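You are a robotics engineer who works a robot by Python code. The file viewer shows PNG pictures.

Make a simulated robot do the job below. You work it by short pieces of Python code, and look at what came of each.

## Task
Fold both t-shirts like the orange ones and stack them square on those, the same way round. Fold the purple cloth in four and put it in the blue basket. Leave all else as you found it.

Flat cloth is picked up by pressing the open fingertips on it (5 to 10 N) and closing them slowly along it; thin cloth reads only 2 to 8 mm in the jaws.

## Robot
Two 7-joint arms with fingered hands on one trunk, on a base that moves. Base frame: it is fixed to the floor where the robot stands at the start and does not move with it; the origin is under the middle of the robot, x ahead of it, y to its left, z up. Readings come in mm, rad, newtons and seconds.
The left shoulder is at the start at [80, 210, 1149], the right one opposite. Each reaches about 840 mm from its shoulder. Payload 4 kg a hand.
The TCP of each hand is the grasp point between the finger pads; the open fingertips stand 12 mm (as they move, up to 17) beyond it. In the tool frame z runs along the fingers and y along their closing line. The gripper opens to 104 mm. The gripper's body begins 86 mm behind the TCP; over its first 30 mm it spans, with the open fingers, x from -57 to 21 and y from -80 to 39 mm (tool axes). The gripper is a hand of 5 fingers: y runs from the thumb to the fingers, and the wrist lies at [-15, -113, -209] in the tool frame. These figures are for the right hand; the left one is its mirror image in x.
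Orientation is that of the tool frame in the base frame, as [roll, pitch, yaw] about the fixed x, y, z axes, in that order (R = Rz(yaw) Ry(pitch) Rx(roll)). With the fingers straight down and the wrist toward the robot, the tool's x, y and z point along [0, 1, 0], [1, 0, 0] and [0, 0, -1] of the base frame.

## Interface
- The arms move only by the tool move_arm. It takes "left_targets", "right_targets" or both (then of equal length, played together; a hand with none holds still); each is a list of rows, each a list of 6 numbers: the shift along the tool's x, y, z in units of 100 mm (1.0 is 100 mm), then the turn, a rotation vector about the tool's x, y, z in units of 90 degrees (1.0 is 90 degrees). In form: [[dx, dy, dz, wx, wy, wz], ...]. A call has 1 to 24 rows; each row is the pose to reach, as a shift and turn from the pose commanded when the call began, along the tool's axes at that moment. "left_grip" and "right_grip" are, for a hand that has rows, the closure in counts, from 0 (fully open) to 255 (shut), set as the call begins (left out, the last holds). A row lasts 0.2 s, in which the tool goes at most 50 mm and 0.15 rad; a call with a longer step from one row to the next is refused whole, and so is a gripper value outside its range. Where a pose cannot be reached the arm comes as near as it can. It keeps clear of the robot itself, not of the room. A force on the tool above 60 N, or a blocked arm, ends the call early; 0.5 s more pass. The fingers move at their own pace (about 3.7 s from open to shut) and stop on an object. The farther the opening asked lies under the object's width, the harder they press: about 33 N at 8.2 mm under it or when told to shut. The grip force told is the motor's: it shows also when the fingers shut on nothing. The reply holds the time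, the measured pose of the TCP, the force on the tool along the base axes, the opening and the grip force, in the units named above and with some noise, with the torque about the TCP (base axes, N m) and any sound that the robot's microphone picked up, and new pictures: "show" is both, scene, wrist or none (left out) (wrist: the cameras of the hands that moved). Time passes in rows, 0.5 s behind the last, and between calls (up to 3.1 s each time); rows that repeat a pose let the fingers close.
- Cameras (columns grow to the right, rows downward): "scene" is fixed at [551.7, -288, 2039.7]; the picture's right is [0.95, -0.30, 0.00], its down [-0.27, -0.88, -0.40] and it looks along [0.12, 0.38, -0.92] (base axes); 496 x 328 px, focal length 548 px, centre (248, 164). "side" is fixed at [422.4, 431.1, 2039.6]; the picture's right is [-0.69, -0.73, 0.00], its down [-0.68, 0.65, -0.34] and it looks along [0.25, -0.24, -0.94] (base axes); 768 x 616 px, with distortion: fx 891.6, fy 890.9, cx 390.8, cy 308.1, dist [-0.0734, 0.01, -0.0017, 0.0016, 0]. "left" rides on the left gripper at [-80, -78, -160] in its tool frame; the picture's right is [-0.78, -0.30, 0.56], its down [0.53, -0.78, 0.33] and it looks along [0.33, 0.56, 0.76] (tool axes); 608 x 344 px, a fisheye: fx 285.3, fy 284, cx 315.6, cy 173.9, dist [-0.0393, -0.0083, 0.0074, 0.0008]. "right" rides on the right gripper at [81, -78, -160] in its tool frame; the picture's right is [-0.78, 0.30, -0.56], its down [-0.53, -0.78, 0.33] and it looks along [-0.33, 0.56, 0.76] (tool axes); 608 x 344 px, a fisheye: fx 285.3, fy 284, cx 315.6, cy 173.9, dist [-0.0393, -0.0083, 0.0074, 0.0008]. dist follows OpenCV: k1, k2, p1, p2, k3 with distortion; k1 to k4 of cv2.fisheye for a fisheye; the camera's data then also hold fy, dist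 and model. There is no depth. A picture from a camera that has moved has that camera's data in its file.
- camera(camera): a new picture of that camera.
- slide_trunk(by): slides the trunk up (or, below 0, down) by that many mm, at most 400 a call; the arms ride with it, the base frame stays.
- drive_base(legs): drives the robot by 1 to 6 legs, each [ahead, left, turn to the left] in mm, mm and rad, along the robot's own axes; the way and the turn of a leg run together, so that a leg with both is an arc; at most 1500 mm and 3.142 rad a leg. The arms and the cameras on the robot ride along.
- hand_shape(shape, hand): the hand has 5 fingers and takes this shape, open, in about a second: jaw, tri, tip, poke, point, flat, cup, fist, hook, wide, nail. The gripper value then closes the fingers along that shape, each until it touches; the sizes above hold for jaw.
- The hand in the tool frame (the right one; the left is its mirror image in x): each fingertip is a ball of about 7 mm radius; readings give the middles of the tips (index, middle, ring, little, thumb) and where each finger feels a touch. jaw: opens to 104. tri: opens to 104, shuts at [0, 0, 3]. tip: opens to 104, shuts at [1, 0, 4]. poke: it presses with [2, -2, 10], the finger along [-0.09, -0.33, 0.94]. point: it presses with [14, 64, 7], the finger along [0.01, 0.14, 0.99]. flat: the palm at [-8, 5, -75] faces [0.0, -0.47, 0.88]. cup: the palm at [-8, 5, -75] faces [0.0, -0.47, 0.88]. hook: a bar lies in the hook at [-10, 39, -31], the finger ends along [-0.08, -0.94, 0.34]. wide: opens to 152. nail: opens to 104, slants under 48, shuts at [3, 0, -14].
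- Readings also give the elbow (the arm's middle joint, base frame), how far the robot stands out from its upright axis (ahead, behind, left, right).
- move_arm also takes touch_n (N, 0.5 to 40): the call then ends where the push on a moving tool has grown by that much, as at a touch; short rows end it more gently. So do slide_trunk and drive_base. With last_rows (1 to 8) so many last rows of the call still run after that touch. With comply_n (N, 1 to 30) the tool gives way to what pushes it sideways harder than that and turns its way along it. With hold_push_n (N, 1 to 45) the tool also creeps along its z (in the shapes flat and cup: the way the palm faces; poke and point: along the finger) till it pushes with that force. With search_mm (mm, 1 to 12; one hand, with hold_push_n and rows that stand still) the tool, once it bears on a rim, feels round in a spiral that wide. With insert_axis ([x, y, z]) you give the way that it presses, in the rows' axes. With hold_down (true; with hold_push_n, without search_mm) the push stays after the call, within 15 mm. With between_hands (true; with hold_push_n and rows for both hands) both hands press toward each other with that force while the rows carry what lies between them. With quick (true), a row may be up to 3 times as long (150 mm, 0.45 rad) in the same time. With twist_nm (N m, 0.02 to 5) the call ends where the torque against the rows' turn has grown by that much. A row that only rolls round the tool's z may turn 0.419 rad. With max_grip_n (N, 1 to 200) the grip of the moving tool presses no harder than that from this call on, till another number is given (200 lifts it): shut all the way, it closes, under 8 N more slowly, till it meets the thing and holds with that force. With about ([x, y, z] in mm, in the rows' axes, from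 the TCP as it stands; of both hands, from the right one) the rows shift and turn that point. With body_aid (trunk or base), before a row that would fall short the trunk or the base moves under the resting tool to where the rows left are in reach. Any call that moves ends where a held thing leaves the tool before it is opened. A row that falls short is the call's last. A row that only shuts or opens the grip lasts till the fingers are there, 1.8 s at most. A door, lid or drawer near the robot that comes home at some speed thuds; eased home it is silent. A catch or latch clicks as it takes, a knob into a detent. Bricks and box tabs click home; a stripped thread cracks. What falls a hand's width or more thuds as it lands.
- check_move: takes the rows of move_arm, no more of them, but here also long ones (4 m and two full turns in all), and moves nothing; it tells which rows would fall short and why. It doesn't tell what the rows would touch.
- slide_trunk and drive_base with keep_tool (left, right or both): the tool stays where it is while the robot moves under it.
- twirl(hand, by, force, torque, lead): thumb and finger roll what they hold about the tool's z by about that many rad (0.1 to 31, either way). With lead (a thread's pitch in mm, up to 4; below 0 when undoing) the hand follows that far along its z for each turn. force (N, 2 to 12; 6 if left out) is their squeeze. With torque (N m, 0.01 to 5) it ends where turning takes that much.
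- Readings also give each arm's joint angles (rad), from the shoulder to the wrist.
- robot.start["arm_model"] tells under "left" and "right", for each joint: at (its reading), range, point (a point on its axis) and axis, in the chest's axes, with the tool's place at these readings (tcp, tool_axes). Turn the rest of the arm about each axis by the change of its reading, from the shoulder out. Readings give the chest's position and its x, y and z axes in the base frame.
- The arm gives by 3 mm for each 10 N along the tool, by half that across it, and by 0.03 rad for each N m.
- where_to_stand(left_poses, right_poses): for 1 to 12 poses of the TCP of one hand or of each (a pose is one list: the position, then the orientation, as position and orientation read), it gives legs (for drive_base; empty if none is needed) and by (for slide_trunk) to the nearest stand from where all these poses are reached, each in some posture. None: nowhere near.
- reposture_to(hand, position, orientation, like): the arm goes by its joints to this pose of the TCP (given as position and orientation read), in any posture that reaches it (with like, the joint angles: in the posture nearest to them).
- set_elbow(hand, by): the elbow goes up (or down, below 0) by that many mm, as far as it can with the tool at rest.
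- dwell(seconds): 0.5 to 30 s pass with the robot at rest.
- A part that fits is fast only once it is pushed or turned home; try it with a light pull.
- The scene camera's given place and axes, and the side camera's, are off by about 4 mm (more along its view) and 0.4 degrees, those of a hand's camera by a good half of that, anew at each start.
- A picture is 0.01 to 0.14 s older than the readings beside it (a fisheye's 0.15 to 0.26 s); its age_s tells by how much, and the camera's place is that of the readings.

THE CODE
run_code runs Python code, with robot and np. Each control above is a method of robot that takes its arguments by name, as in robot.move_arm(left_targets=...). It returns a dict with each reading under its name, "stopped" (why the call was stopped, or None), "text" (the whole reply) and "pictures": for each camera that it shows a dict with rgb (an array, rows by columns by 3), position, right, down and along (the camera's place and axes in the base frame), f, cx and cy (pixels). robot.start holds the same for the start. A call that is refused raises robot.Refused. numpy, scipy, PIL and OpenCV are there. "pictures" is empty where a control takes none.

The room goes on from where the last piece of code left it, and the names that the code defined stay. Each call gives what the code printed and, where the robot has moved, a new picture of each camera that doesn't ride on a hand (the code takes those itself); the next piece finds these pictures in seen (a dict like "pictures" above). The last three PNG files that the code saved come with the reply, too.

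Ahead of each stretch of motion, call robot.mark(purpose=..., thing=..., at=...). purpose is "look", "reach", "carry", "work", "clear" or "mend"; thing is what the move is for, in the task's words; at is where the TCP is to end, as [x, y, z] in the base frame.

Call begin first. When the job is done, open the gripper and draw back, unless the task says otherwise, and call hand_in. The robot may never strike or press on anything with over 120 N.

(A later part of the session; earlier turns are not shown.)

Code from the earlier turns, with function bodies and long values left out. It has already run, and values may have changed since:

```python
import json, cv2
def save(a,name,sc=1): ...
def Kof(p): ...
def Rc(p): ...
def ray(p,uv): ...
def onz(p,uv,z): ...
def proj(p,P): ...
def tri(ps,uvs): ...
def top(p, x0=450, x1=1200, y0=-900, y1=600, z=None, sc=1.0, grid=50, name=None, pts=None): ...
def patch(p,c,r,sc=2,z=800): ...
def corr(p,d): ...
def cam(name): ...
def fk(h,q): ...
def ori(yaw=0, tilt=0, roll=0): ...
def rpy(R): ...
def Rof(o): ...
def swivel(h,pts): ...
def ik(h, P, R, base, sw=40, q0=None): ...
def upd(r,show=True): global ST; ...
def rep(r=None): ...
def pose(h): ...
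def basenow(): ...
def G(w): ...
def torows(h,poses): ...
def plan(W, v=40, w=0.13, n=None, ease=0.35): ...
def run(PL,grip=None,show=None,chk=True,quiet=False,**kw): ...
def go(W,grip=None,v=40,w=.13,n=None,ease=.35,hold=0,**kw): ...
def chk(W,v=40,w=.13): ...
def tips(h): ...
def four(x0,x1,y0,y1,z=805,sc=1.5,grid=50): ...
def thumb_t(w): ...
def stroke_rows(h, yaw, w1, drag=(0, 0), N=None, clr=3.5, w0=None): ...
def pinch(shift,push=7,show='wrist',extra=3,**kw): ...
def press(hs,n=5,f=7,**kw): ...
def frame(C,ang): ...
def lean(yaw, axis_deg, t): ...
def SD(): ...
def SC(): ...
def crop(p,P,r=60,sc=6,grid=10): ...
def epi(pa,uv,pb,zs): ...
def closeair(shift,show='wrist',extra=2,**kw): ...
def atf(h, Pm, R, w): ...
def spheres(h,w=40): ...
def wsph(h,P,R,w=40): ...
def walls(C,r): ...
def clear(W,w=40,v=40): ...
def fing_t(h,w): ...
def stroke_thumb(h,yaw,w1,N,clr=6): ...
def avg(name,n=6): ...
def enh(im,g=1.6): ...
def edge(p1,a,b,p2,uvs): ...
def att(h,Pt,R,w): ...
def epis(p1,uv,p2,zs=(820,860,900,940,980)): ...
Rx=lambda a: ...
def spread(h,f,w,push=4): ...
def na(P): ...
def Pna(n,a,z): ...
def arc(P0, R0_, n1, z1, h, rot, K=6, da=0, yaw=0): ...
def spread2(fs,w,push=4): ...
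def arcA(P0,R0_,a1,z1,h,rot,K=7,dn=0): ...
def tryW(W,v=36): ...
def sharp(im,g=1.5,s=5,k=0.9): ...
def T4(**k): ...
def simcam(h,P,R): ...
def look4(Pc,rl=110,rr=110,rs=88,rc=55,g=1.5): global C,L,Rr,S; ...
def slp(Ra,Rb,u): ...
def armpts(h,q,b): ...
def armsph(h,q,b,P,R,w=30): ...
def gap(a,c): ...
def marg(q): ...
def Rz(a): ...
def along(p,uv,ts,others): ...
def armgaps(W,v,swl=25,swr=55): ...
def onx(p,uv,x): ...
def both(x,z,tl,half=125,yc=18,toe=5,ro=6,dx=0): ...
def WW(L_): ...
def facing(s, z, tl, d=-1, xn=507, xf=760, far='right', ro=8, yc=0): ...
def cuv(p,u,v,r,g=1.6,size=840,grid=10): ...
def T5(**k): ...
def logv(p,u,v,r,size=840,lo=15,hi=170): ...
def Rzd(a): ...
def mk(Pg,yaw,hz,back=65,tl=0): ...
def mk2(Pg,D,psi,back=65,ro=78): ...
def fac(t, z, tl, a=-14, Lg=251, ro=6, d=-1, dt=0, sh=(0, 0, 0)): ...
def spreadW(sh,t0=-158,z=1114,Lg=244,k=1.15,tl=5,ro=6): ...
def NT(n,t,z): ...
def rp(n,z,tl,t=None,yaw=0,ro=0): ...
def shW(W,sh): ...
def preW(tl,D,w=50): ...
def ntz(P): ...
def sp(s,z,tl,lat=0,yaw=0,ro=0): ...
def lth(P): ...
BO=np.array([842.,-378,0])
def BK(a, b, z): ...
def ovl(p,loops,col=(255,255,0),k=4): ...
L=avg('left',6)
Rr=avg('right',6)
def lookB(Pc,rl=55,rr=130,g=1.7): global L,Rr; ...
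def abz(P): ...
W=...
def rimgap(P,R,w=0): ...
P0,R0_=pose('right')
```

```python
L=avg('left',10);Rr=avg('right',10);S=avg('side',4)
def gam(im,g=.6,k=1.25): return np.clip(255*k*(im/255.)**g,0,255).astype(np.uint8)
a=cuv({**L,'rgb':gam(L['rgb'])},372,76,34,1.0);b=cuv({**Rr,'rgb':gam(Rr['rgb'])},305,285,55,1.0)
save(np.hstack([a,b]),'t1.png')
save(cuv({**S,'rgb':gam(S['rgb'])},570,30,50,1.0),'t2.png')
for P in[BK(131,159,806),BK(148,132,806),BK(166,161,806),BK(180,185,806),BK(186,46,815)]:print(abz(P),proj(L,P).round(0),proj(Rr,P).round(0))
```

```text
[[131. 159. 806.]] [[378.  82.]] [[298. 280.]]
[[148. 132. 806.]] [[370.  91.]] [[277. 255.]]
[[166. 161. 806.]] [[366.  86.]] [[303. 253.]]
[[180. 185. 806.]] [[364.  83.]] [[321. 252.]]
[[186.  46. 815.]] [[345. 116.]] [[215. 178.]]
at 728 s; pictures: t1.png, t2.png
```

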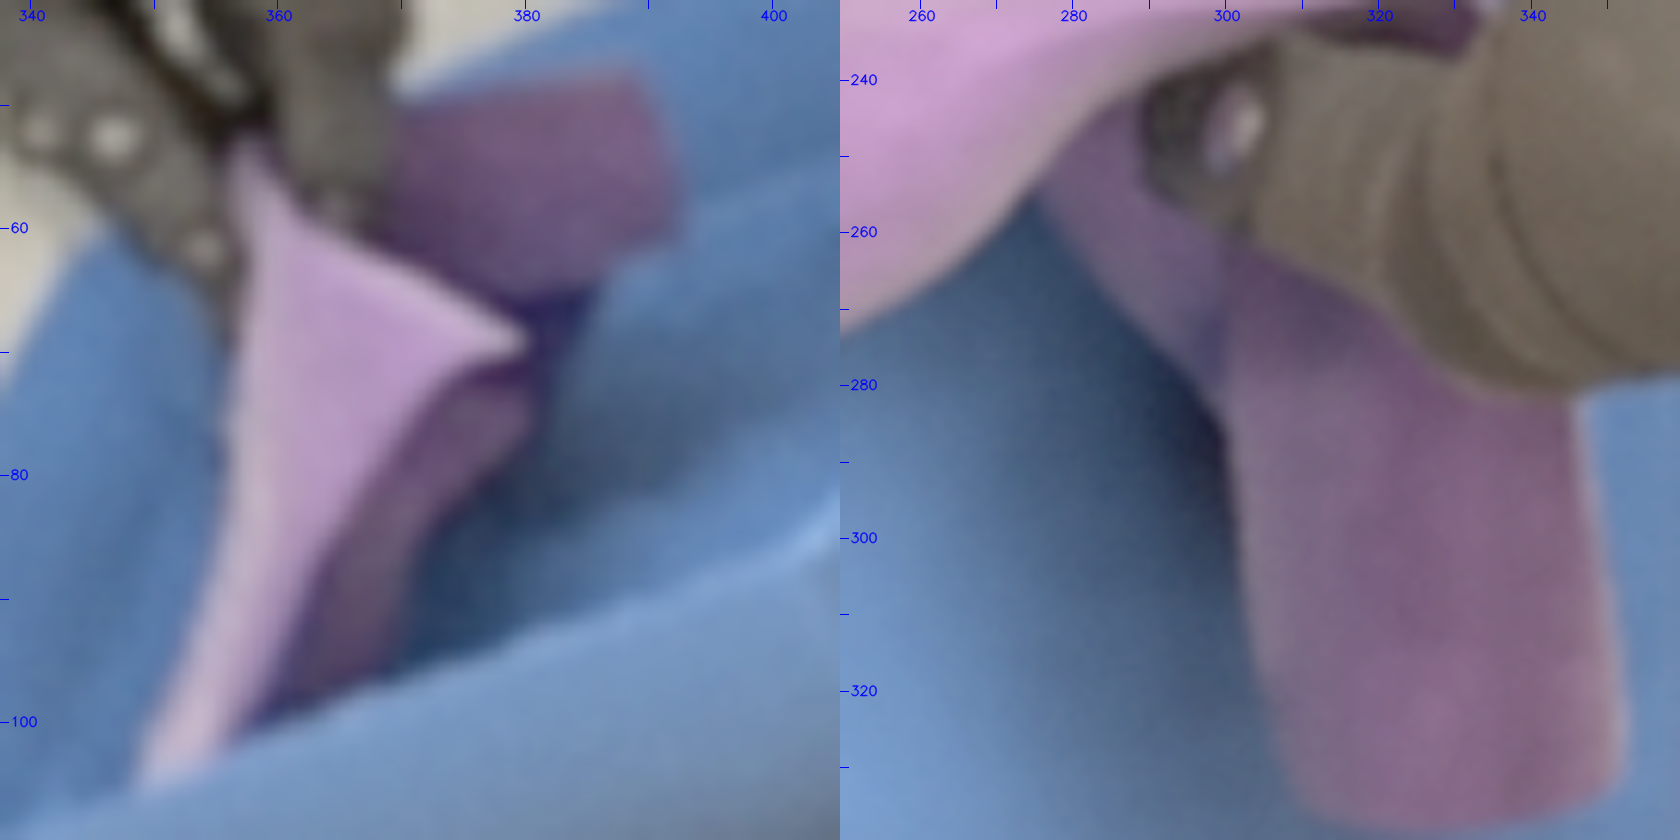

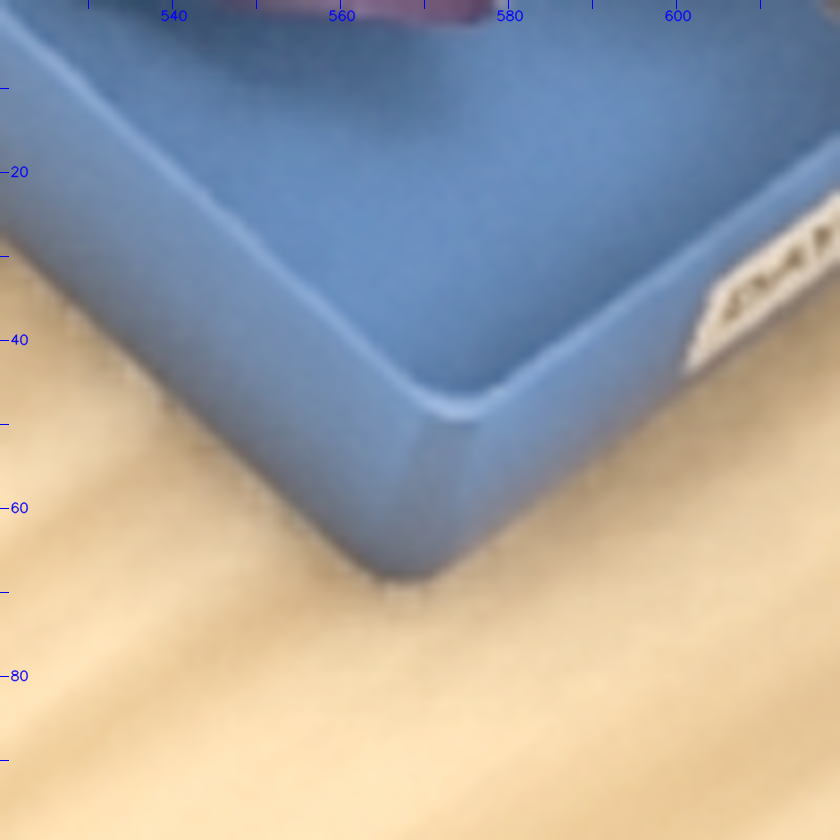

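```python
W={'right':[(BK(92,113,864),ori(-4,20,0)),(BK(73,113,842),ori(-4,16,0)),(BK(67,113,826),ori(-4,13,0))]}
tryW(W,11)
r=go(W,v=11,w=.06,ease=.4)
lookB(BK(105,118,830),rl=50)
S=avg('side',4);save(cuv({**S,'rgb':gam(S['rgb'],.7,1.3)},590,30,75,1.0),'t2.png')
```

```text
8 every row is in reach
t 730.0 stopped None base [269.1, -101.3, -0.008] chest [276.6, -100.7, 1238.1]
  l [826.2, -61.5, 959.2] F [-1.5, 1.4, 1.4] w 12.2 g 0.0 el [493.0, 201.0, 988.0] q [0.51, 0.63, -0.75, 1.48, 1.17, -1.17, -0.8]
  r [901.8, -495.8, 827.5] F [-0.6, -0.6, 3.0] w 0.0 g 15.9 el [441.0, -478.0, 1004.0] q [0.98, 0.71, -1.04, 1.1, 0.65, -0.65, -0.06]
   {"right joints allow a turn about the tool's z of": [2.094, -1.222], 'stops so far': 1}
at 730 s; pictures: scene, side, t1.png, t2.png
```

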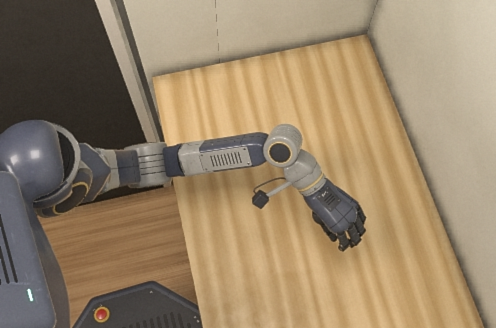

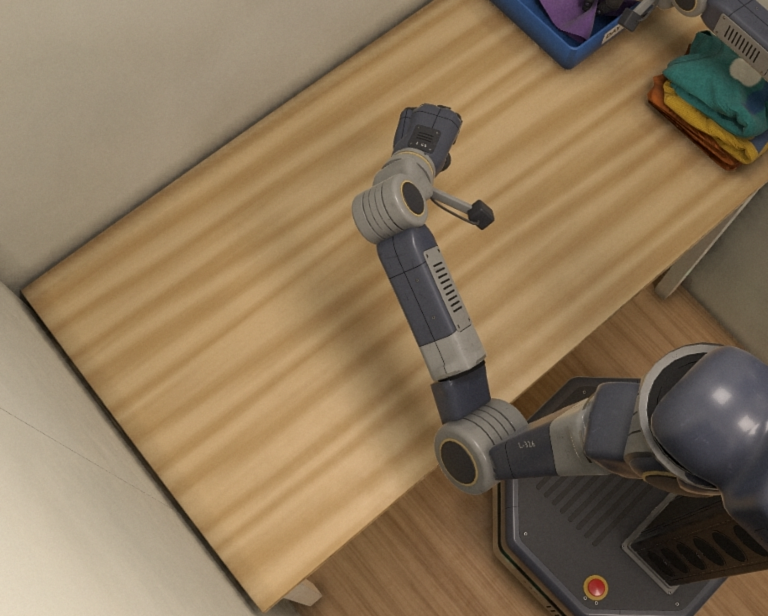

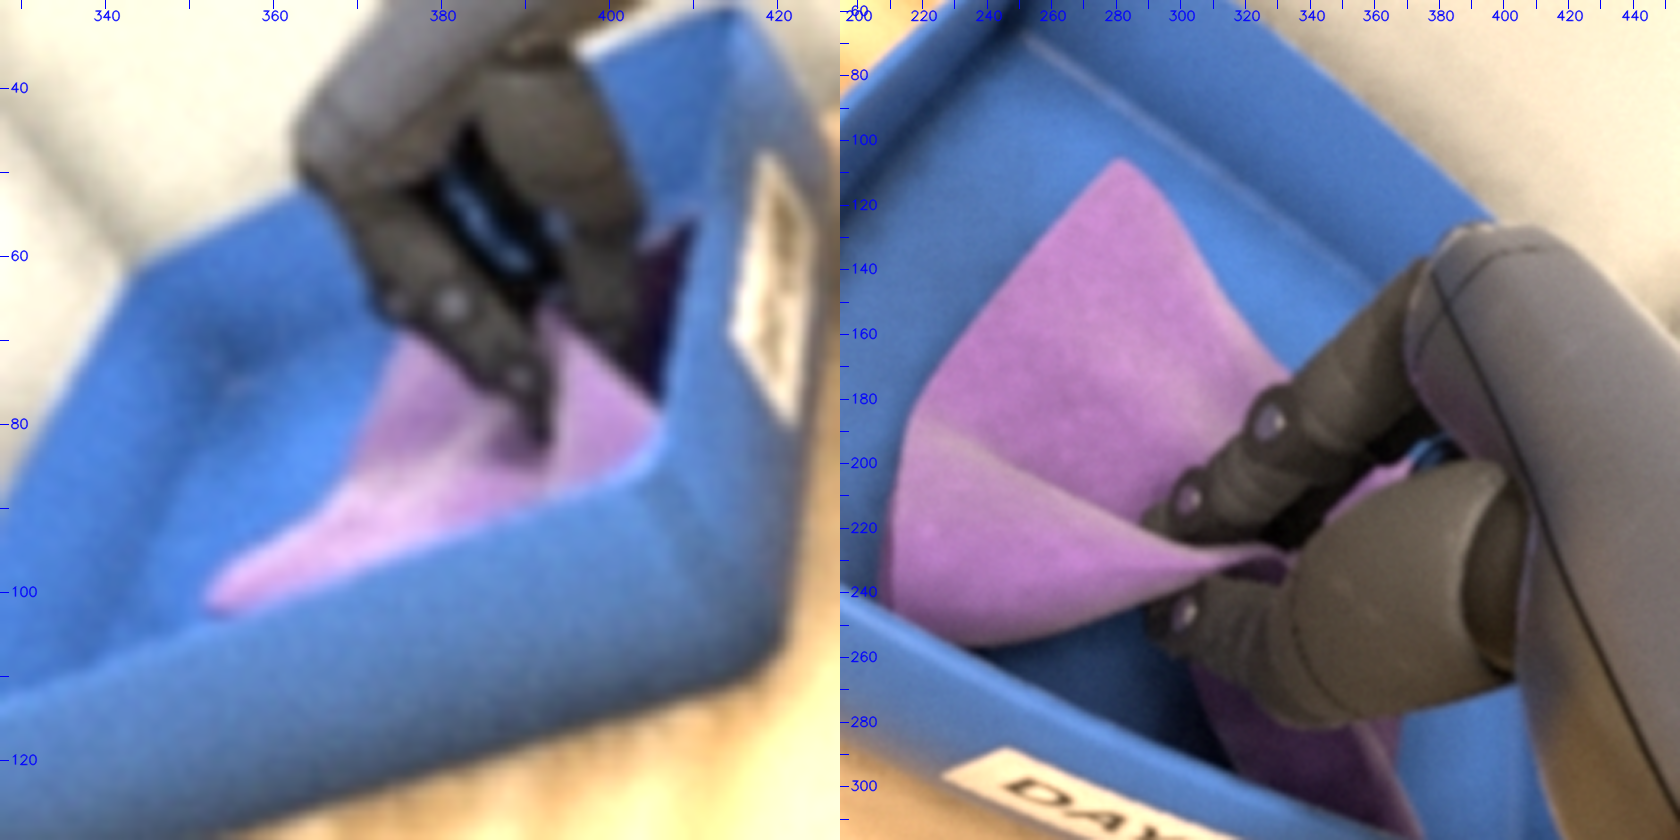

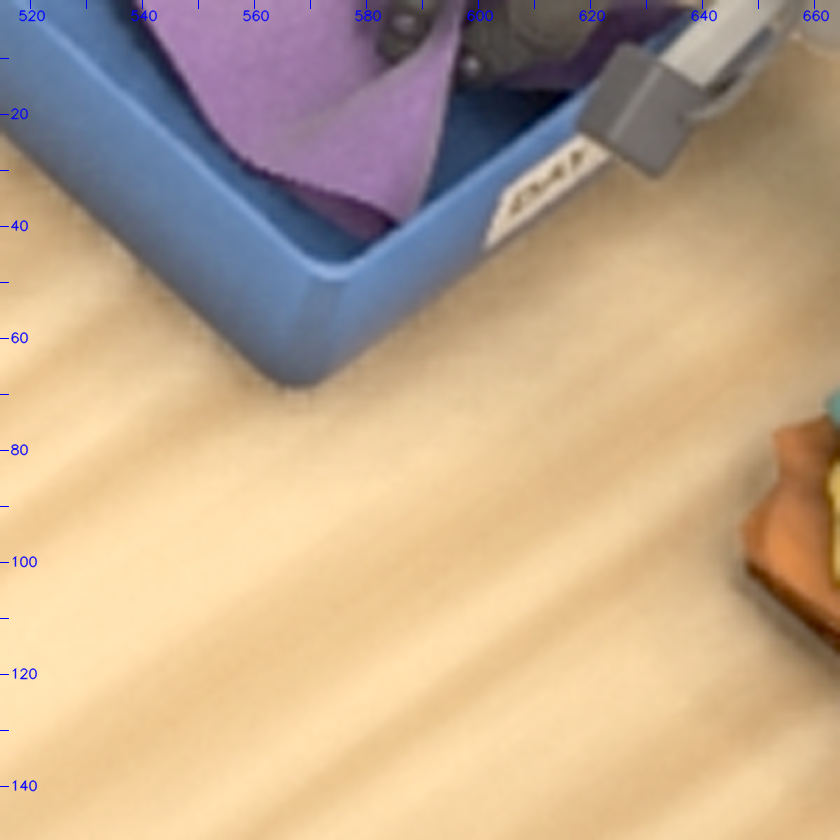

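```python
def bmap(z=812,name='t1.png'):
    ims=[]
    for p in(Rr,L,S):
        im=top({**p,'rgb':gam(p['rgb'],.7,1.25)},800,1090,-660,-360,z=z,sc=1.9,grid=50)
        lp=np.array([BK(5,5,0),BK(225,5,0),BK(225,241,0),BK(5,241,0)])
        cv2.polylines(im,[np.c_[(-360-lp[:,1])*1.9,(1090-lp[:,0])*1.9].astype(np.int32)],True,(255,255,0),1,cv2.LINE_AA);ims.append(im)
    save(np.hstack(ims),name)
bmap()
print(abz(onz(Rr,[(281,106),(305,135),(333,173),(371,199),(217,180),(210,240)],815)))
for k in [dict(L=(352,102),R=(281,106)),dict(L=(410.5,55.5),R=(375,315)),dict(L=(368,86),R=(322,160))]:
    X,e=tri([L,Rr],[k['L'],k['R']]);print(k,abz(X),np.round(e,1))
save(cuv({**Rr,'rgb':gam(Rr['rgb'])},350,270,74,1.0),'t2.png')
print(r.get('right_touch'))
```

```text
[[182.  62. 815.]
 [166.  95. 815.]
 [143. 132. 815.]
 [143. 182. 815.]
 [ 68.  44. 815.]
 [ 28.  57. 815.]]
{'L': (352, 102), 'R': (281, 106)} [[154.  58. 835.]] [0.9 0.9]
{'L': (410.5, 55.5), 'R': (375, 315)} [[ 25. 179. 830.]] [4.6 4.6]
{'L': (368, 86), 'R': (322, 160)} [[129. 109. 831.]] [0.3 0.3]
None
at 730 s; pictures: t1.png, t2.png
```

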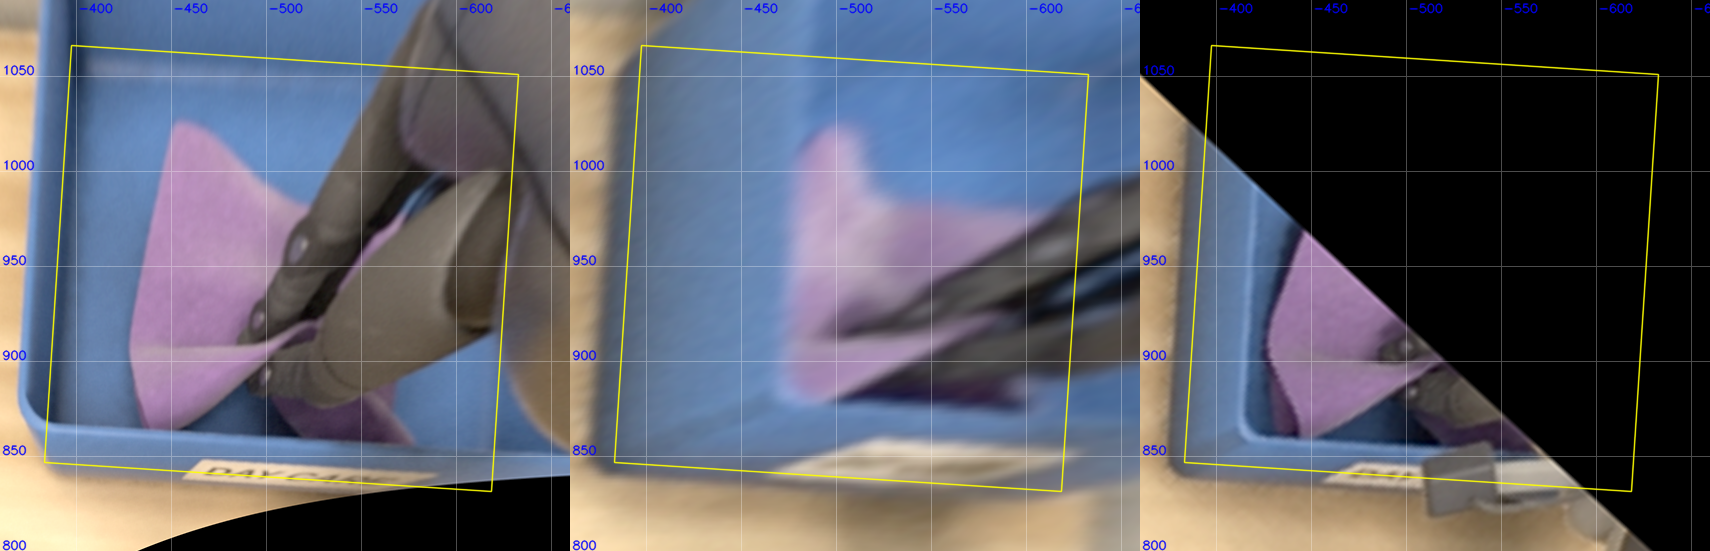

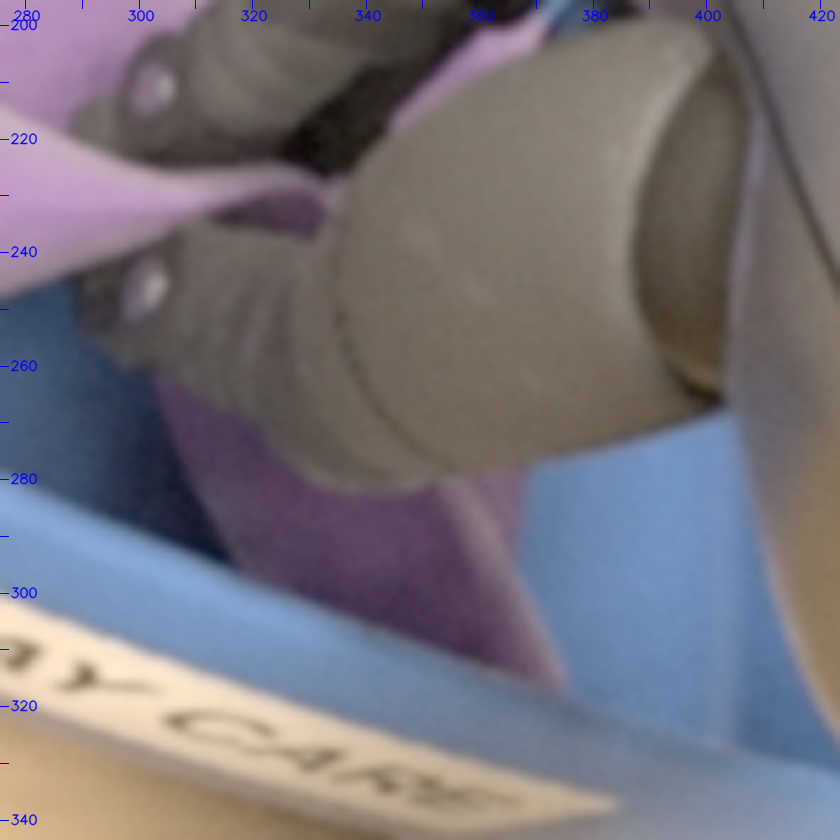

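```python
L=avg('left',12);Rr=avg('right',10);S=avg('side',6)
a=cuv({**L,'rgb':gam(L['rgb'],.9,1.5)},372,84,28,1.0);b=cuv({**Rr,'rgb':gam(Rr['rgb'],1.0,1.45)},285,165,80,1.0)
save(np.hstack([a,b]),'t1.png')
def pm(p):
    im=p['rgb'].astype(float);return im[...,0]-0.55*im[...,2]
def match(p1,uvs,p2,poly):
    poly=np.array(poly,float);Q=np.vstack([np.linspace(poly[i],poly[i+1],25) for i in range(len(poly)-1)])
    for uv in uvs:
        res=[tri([p1,p2],[uv,tuple(q)]) for q in Q];i=int(np.argmin([max(np.abs(e)) for X,e in res]))
        print(uv,Q[i].round(0),abz(res[i][0]),np.round(res[i][1],1))
match(S,[(540.5,0),(548,14),(557,27),(570,33),(585,39)],Rr,[(281,106),(250,140),(217,180),(211,210),(210,242)])
match(L,[(352,101),(356,96),(362,92.5),(368,87),(371,78),(375,69)],Rr,[(281,106),(292,115),(305,135),(318,155),(333,173),(371,199),(390,212)])
```

```text
(540.5, 0) [259. 130.] [[122.  53. 825.]] [0. 0.]
(548, 14) [238. 155.] [[ 98.  49. 815.]] [0.3 0.3]
(557, 27) [217. 180.] [[ 71.  45. 812.]] [0. 0.]
(570, 33) [211. 209.] [[ 46.  49. 817.]] [0.1 0.1]
(585, 39) [210. 242.] [[ 20.  55. 826.]] [1.6 1.6]
(352, 101) [281. 106.] [[152.  58. 837.]] [1.4 1.4]
(356, 96) [281. 106.] [[135.  56. 847.]] [0.1 0.1]
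(362, 92.5) [308. 139.] [[142.  92. 830.]] [0. 0.]
(368, 87) [323. 161.] [[133. 112. 827.]] [0. 0.]
(371, 78) [317. 154.] [[101.  91. 855.]] [0. 0.]
(375, 69) [317. 154.] [[ 75.  81. 875.]] [0. 0.]
at 730 s; pictures: t1.png
```

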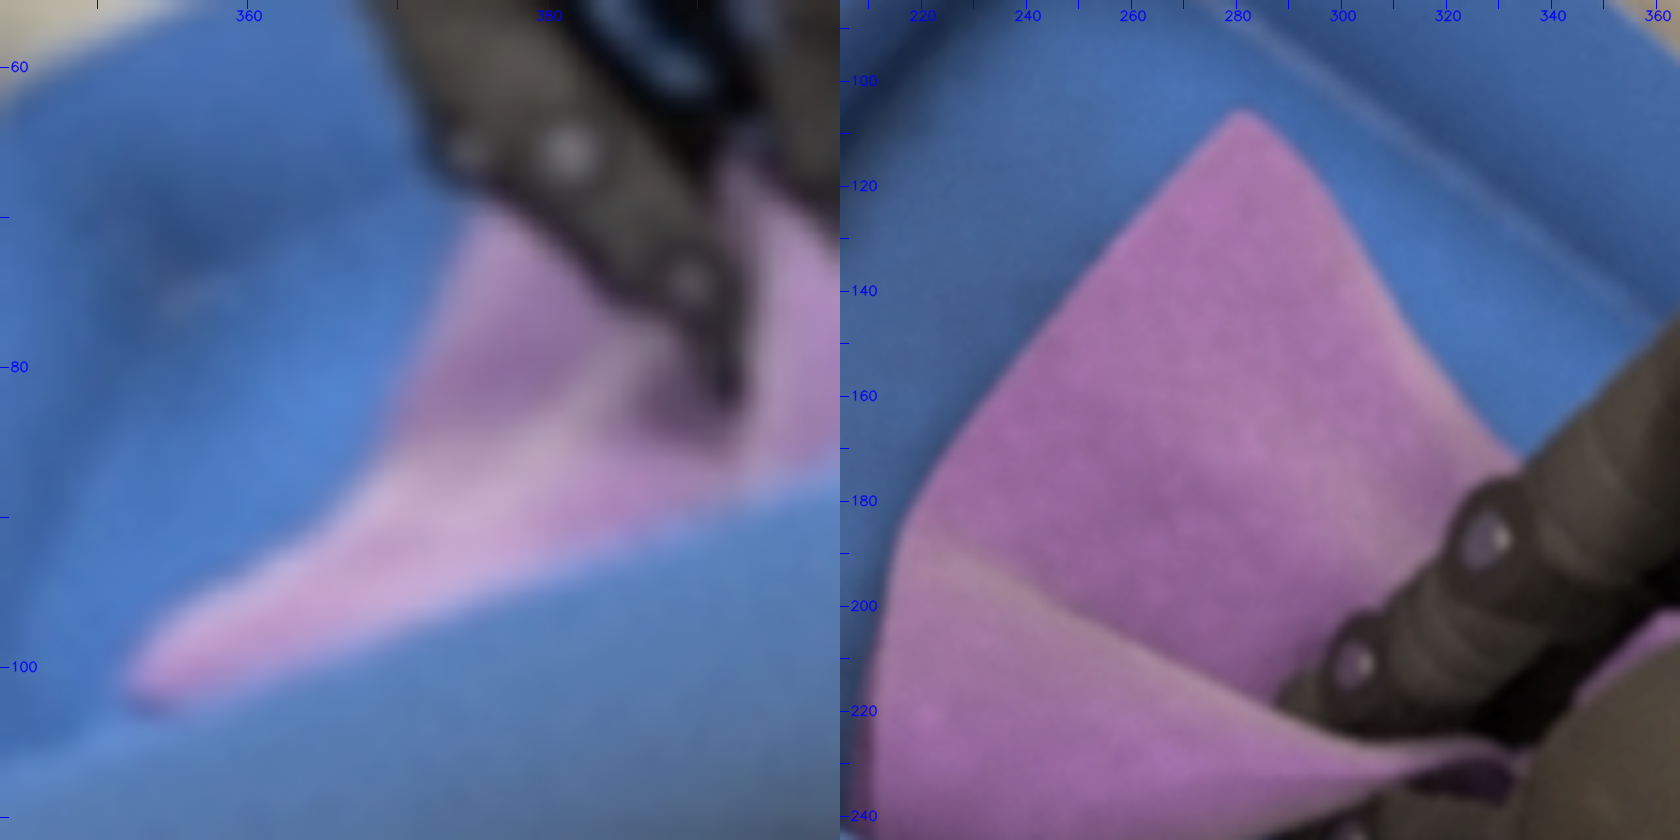

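```python
W={'right':[(BK(78,113,875),ori(-4,13,0)),(BK(115,114,935),ori(-3,14,0)),(BK(170,116,955),ori(-1,17,0)),(BK(210,117,946),ori(1,20,0))]}
tryW(W,20);print(np.round(walls(*wsph('right',*W['right'][-1],0))))
robot.mark(purpose='mend',thing='purple cloth',at=BK(210,117,946).round().tolist())
r=go(W,v=20,w=.07,ease=.5)
lookB(BK(175,118,880))
```

```text
12 every row is in reach
[ 25. 931.  81.]
t 733.4 stopped None base [269.1, -101.2, -0.008] chest [277.6, -101.1, 1237.4]
  l [826.4, -61.8, 959.0] F [-2.0, 1.5, 1.5] w 12.2 g 0.0 el [493.0, 201.0, 987.0] q [0.51, 0.63, -0.75, 1.48, 1.17, -1.17, -0.8]
  r [1043.0, -508.1, 944.8] F [-1.1, -0.1, -0.9] w 0.0 g 15.6 el [565.0, -474.0, 1100.9] q [0.59, 1.14, -0.83, 0.54, 1.1, -0.57, -0.44]
   {"right joints allow a turn about the tool's z of": [0.0, 0.0], 'stops so far': 1}
at 734 s; pictures: scene, side, t1.png
```

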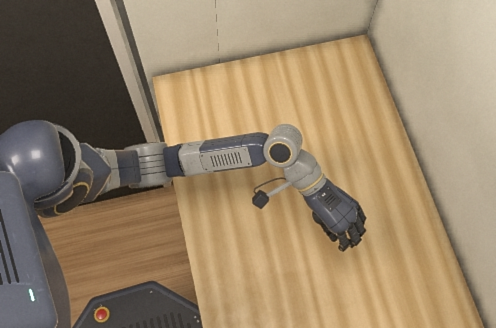

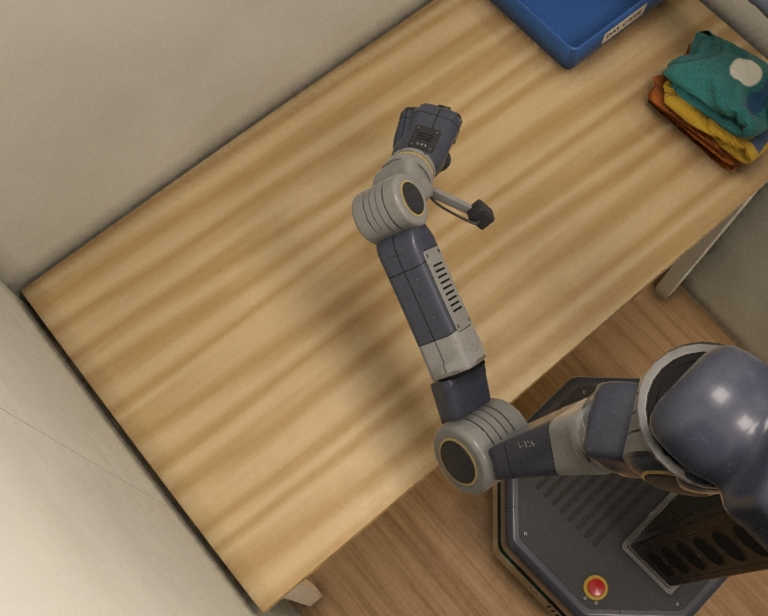

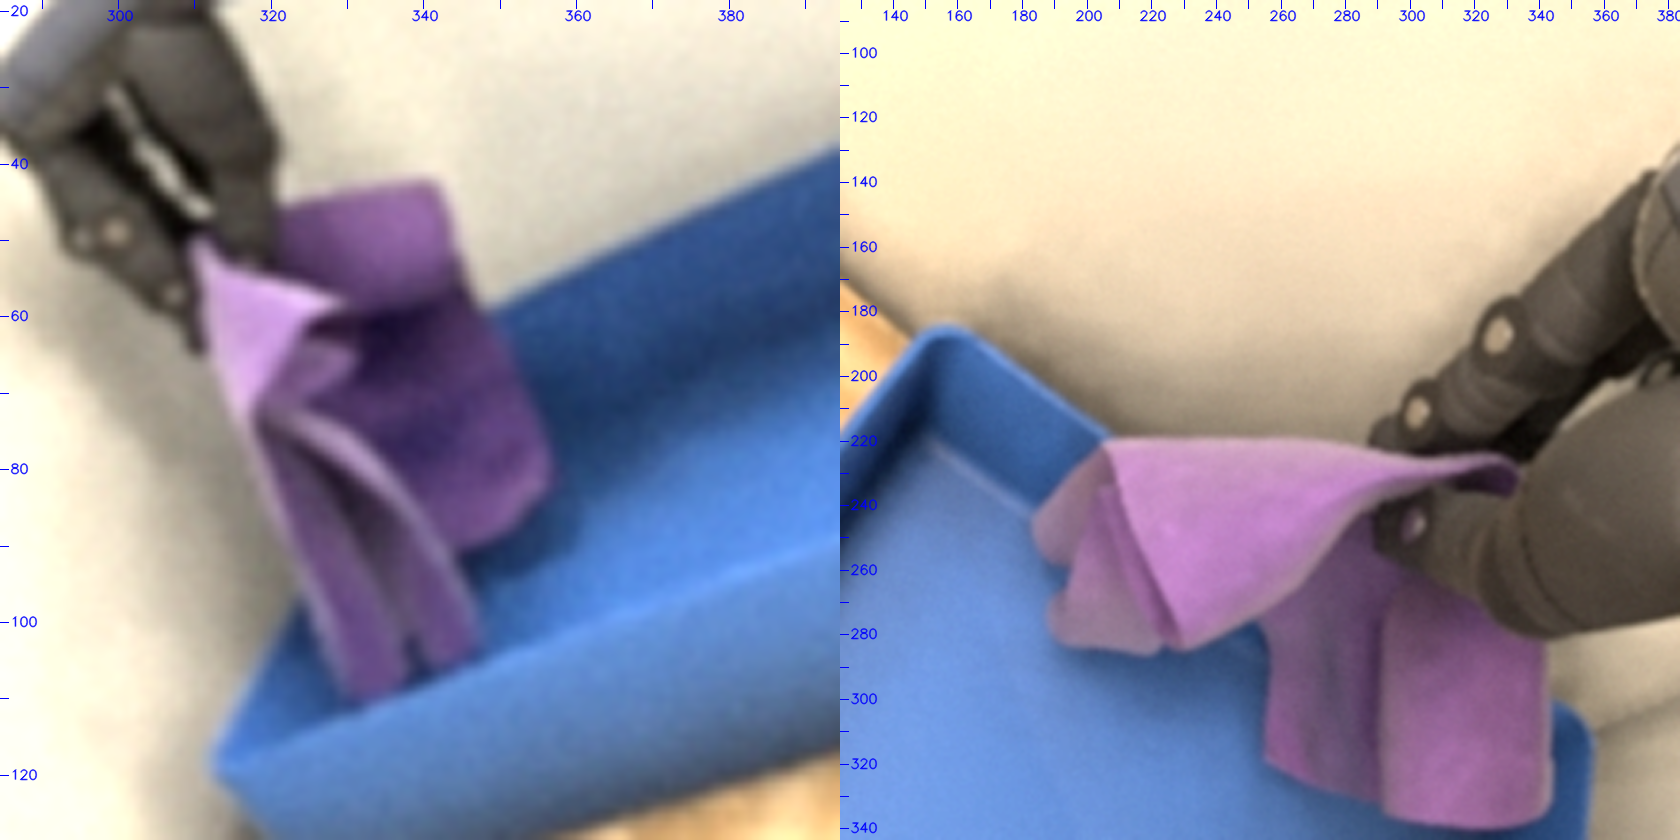

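```python
print(abz(pose('right')[0]))
for k in [dict(L=(347.5,104),R=(189,279)),dict(L=(330.5,110),R=(184,250)),dict(L=(356.5,82),R=(255,320)),dict(L=(352,87),R=(255,320)),dict(L=(356.5,81),R=(285,331)),dict(L=(345,90.5),R=(256,287))]:
    X,e=tri([L,Rr],[k['L'],k['R']]);print(k,abz(X),np.round(e,1))
a=cuv({**L,'rgb':gam(L['rgb'],.7,1.3)},338,85,32,1.0);b=cuv({**Rr,'rgb':gam(Rr['rgb'],.9,1.3)},250,274,70,1.0)
save(np.hstack([a,b]),'t1.png')
```

```text
[[209. 117. 945.]]
{'L': (347.5, 104), 'R': (189, 279)} [[182.  75. 826.]] [1.3 1.3]
{'L': (330.5, 110), 'R': (184, 250)} [[205.  55. 838.]] [5.5 5.5]
{'L': (356.5, 82), 'R': (255, 320)} [[173. 145. 834.]] [2.3 2.3]
{'L': (352, 87), 'R': (255, 320)} [[183. 145. 827.]] [5.3 5.3]
{'L': (356.5, 81), 'R': (285, 331)} [[188. 184. 820.]] [4.3 4.3]
{'L': (345, 90.5), 'R': (256, 287)} [[210. 137. 829.]] [2. 2.]
at 734 s; pictures: t1.png
```

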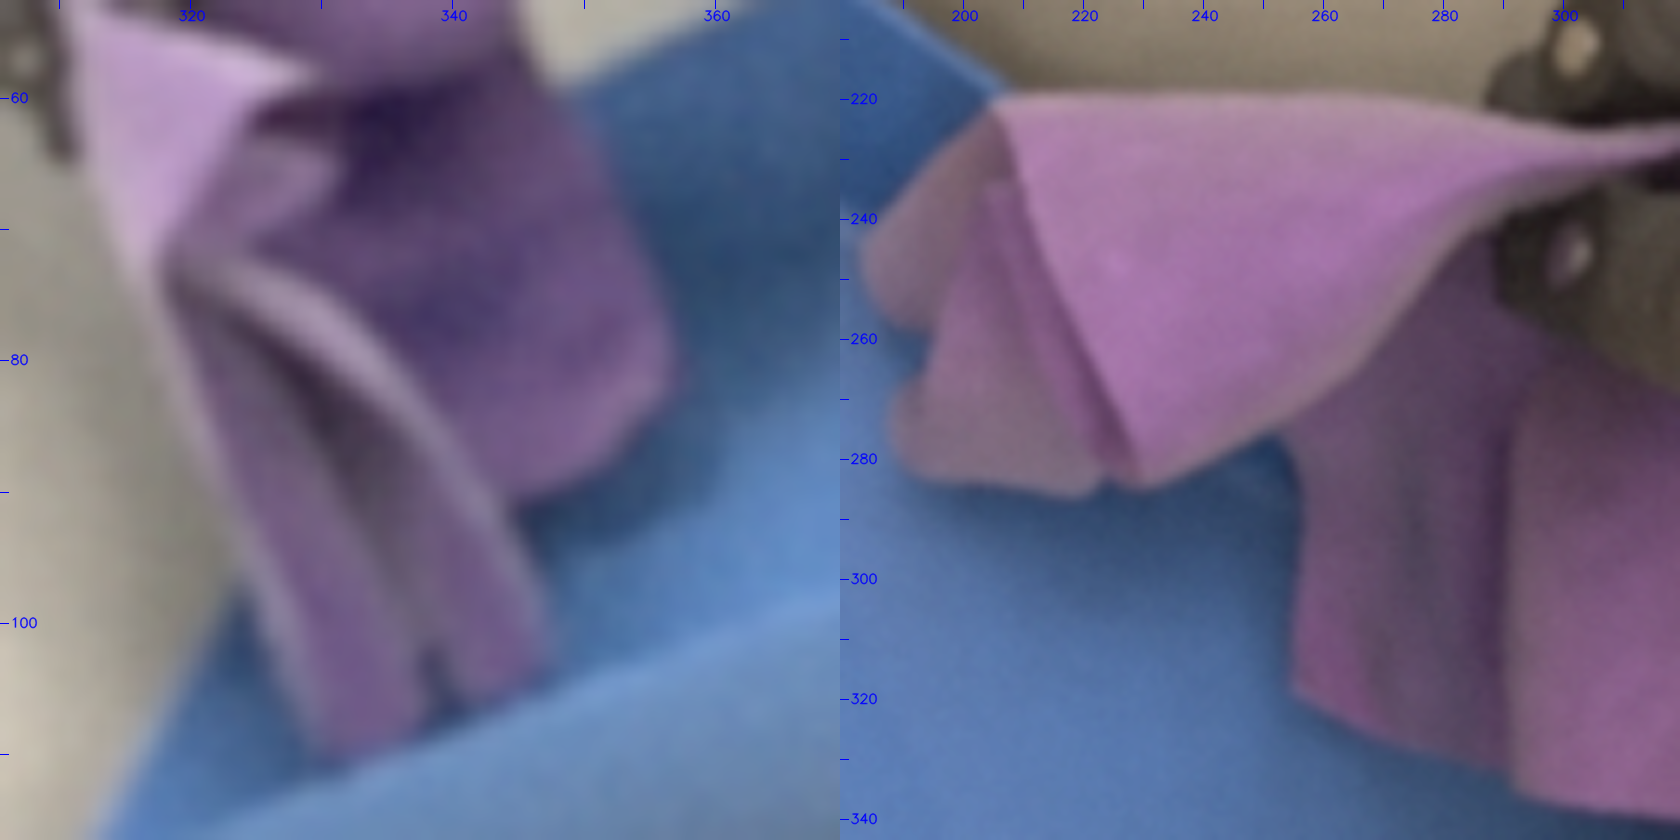

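```python
W={'right':[(BK(206,119,927),ori(1,19,0)),(BK(180,118,923),ori(-1,13,0)),(BK(150,116,924),ori(-2,8,0)),(BK(125,115,922),ori(-3,7,0)),(BK(103,114,913),ori(-4,8,0)),(BK(82,114,899),ori(-4,10,0))]}
tryW(W,13)
robot.mark(purpose='carry',thing='purple cloth',at=BK(62,114,827).round().tolist())
r=go(W,v=13,w=.06,ease=.3)
lookB(BK(130,118,850))
```

```text
12 every row is in reach
t 737.2 stopped None base [269.1, -101.2, -0.008] chest [277.1, -101.1, 1238.3]
  l [826.4, -61.8, 959.0] F [-1.7, 2.2, 1.7] w 12.2 g 0.0 el [493.0, 201.0, 988.0] q [0.51, 0.63, -0.75, 1.48, 1.17, -1.17, -0.8]
  r [917.9, -496.1, 899.3] F [0.1, 2.0, 0.7] w 0.0 g 15.6 el [469.0, -508.0, 1043.0] q [0.95, 0.9, -1.06, 1.16, 0.71, -0.85, 0.06]
   {"right joints allow a turn about the tool's z of": [2.094, -1.222], 'stops so far': 1}
at 737 s; pictures: scene, side, t1.png
```

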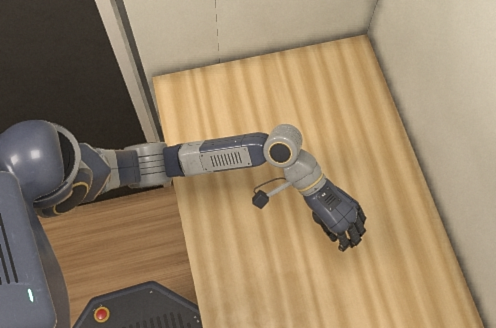

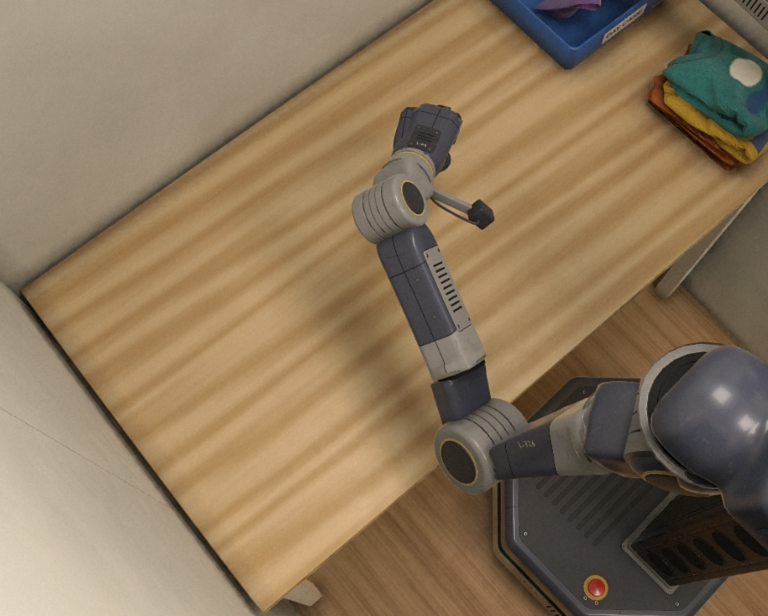

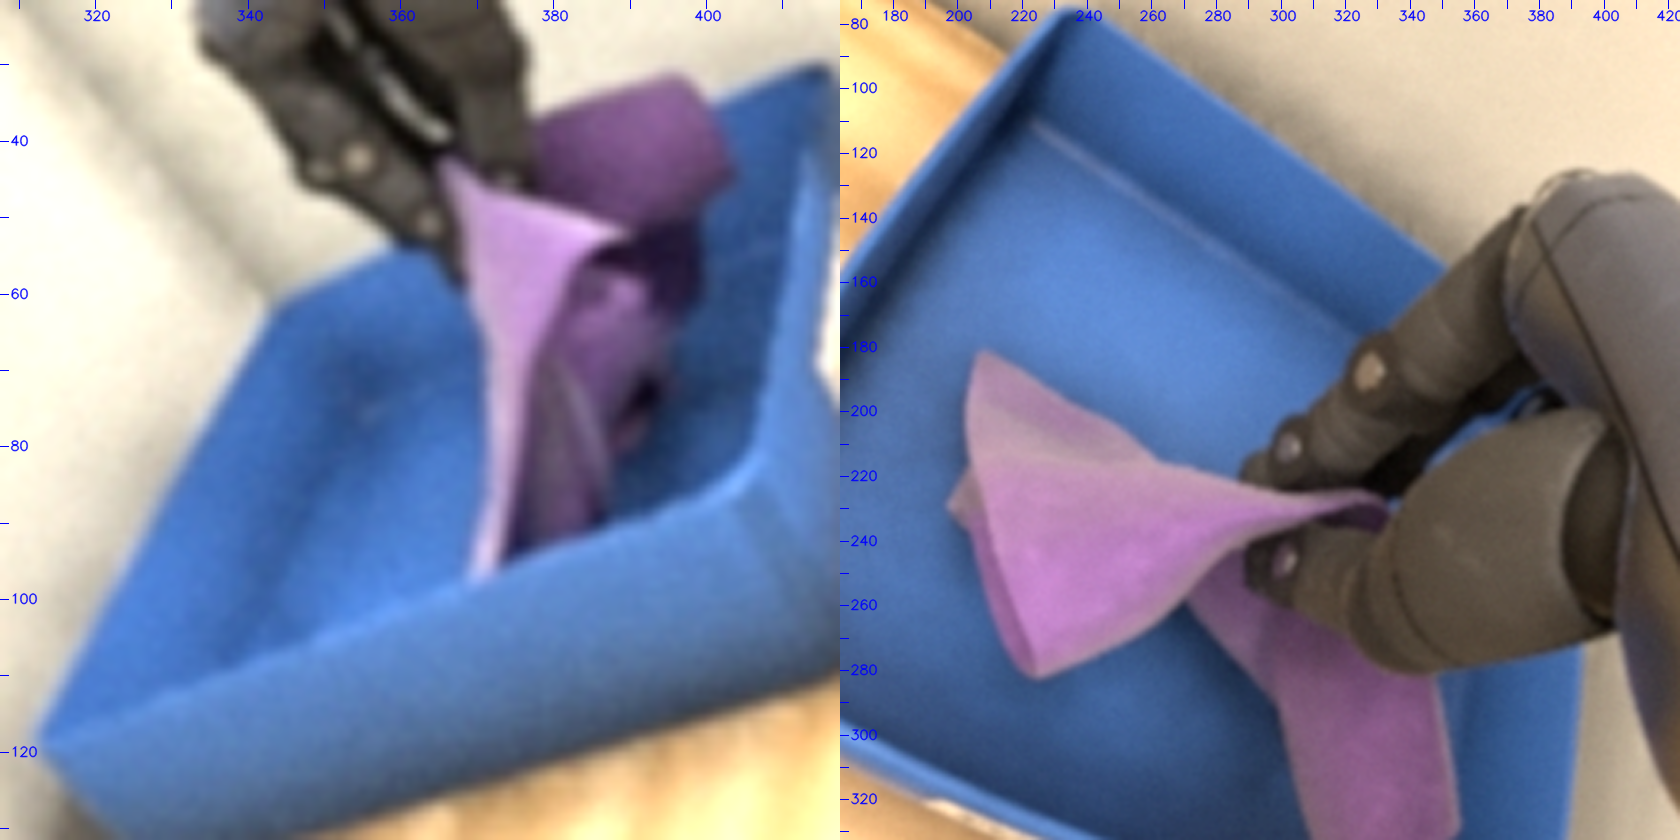

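```python
L=avg('left',12);Rr=avg('right',10);S=avg('side',6)
a=cuv({**L,'rgb':gam(L['rgb'],.6,1.3)},385,72,32,1.0);b=cuv({**Rr,'rgb':gam(Rr['rgb'],.8,1.3)},270,255,85,1.0)
save(np.hstack([a,b]),'t1.png');save(cuv({**S,'rgb':gam(S['rgb'],.7,1.3)},570,30,45,1.0),'t2.png')
print(abz(onz(Rr,[(208,181),(197,229),(250,207),(270,260),(298,288)],806)))
print(abz(onz(L,[(389,80),(394,73),(386,90)],806)))
```

```text
[[131.  43. 806.]
 [ 81.  54. 806.]
 [131.  92. 806.]
 [ 89. 131. 806.]
 [ 74. 168. 806.]]
[[ 97. 148. 806.]
 [ 88. 173. 806.]
 [ 97. 108. 806.]]
at 737 s; pictures: t1.png, t2.png
```

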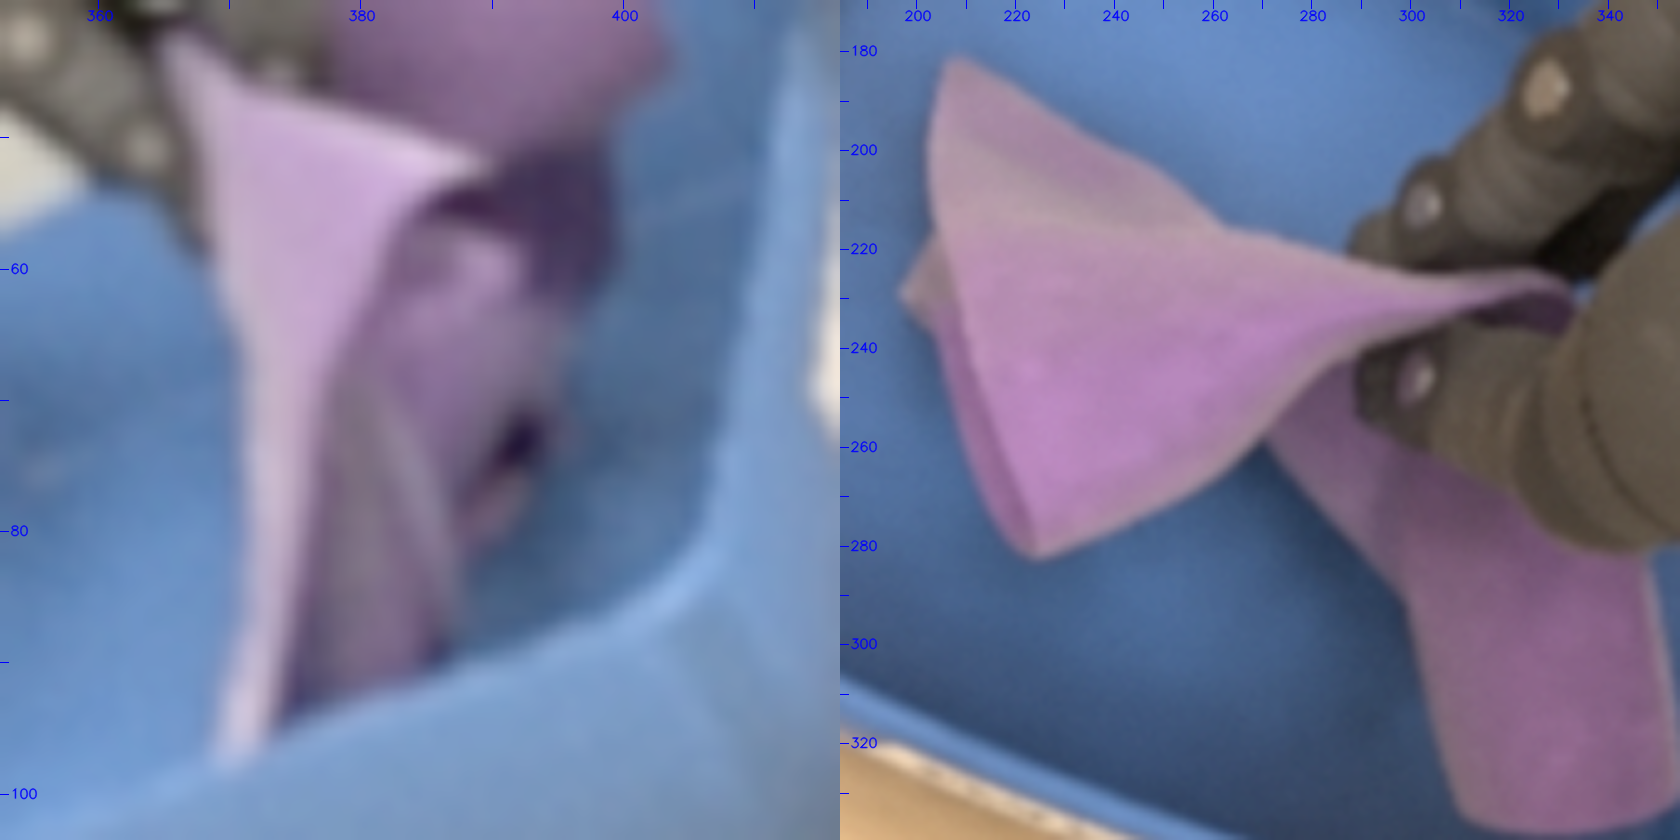

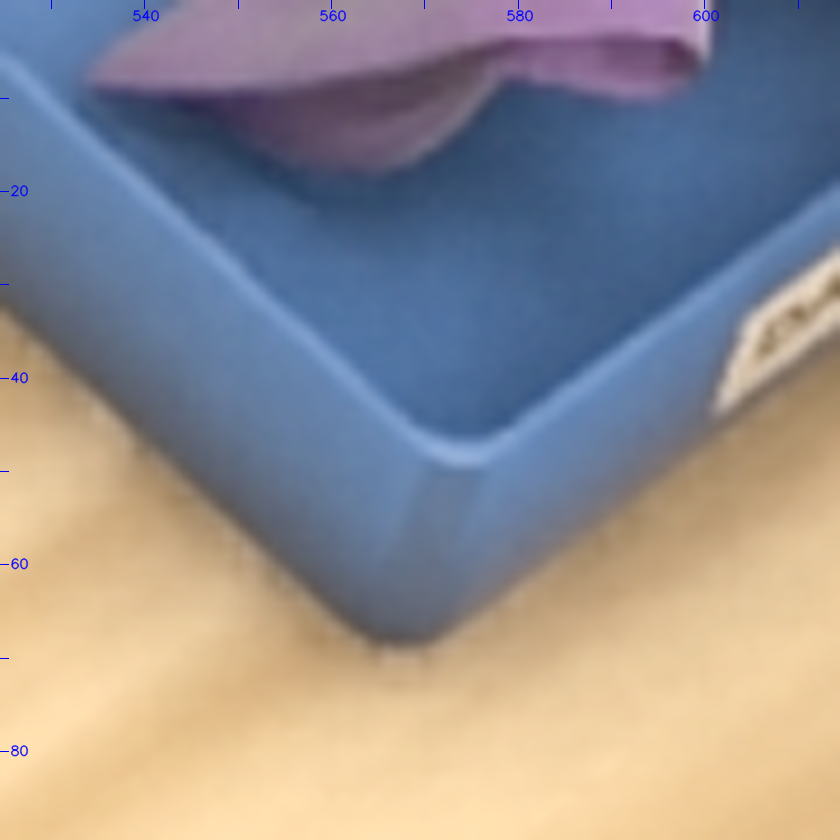

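```python
def favg(name,n):
    ps=[cam(name) for i in range(n)];p=dict(ps[-1]);p['f32']=np.mean([q['rgb'].astype(np.float32) for q in ps],axis=0);return p
Lf=favg('left',30);Rf=favg('right',20)
def zoom(p,u,v,r,lo=None,hi=None,g=.8,sharp=.8,size=840):
    im=p['f32'];im=im+sharp*(im-cv2.GaussianBlur(im,(0,0),1.2))
    H,W=im.shape[:2];u0=int(np.clip(u-r,0,W-2*r));v0=int(np.clip(v-r,0,H-2*r));c=im[v0:v0+2*r,u0:u0+2*r]
    lo=np.percentile(c,.5) if lo is None else lo;hi=np.percentile(c,97) if hi is None else hi
    im=(255*np.clip((im-lo)/(hi-lo),0,1)**g).astype(np.uint8)
    return cuv({'rgb':im},u,v,r,1.0,size=size)
save(np.hstack([zoom(Lf,387,72,24),zoom(Rf,290,272,42)]),'t1.png')
```

```text
at 737 s; pictures: t1.png
```

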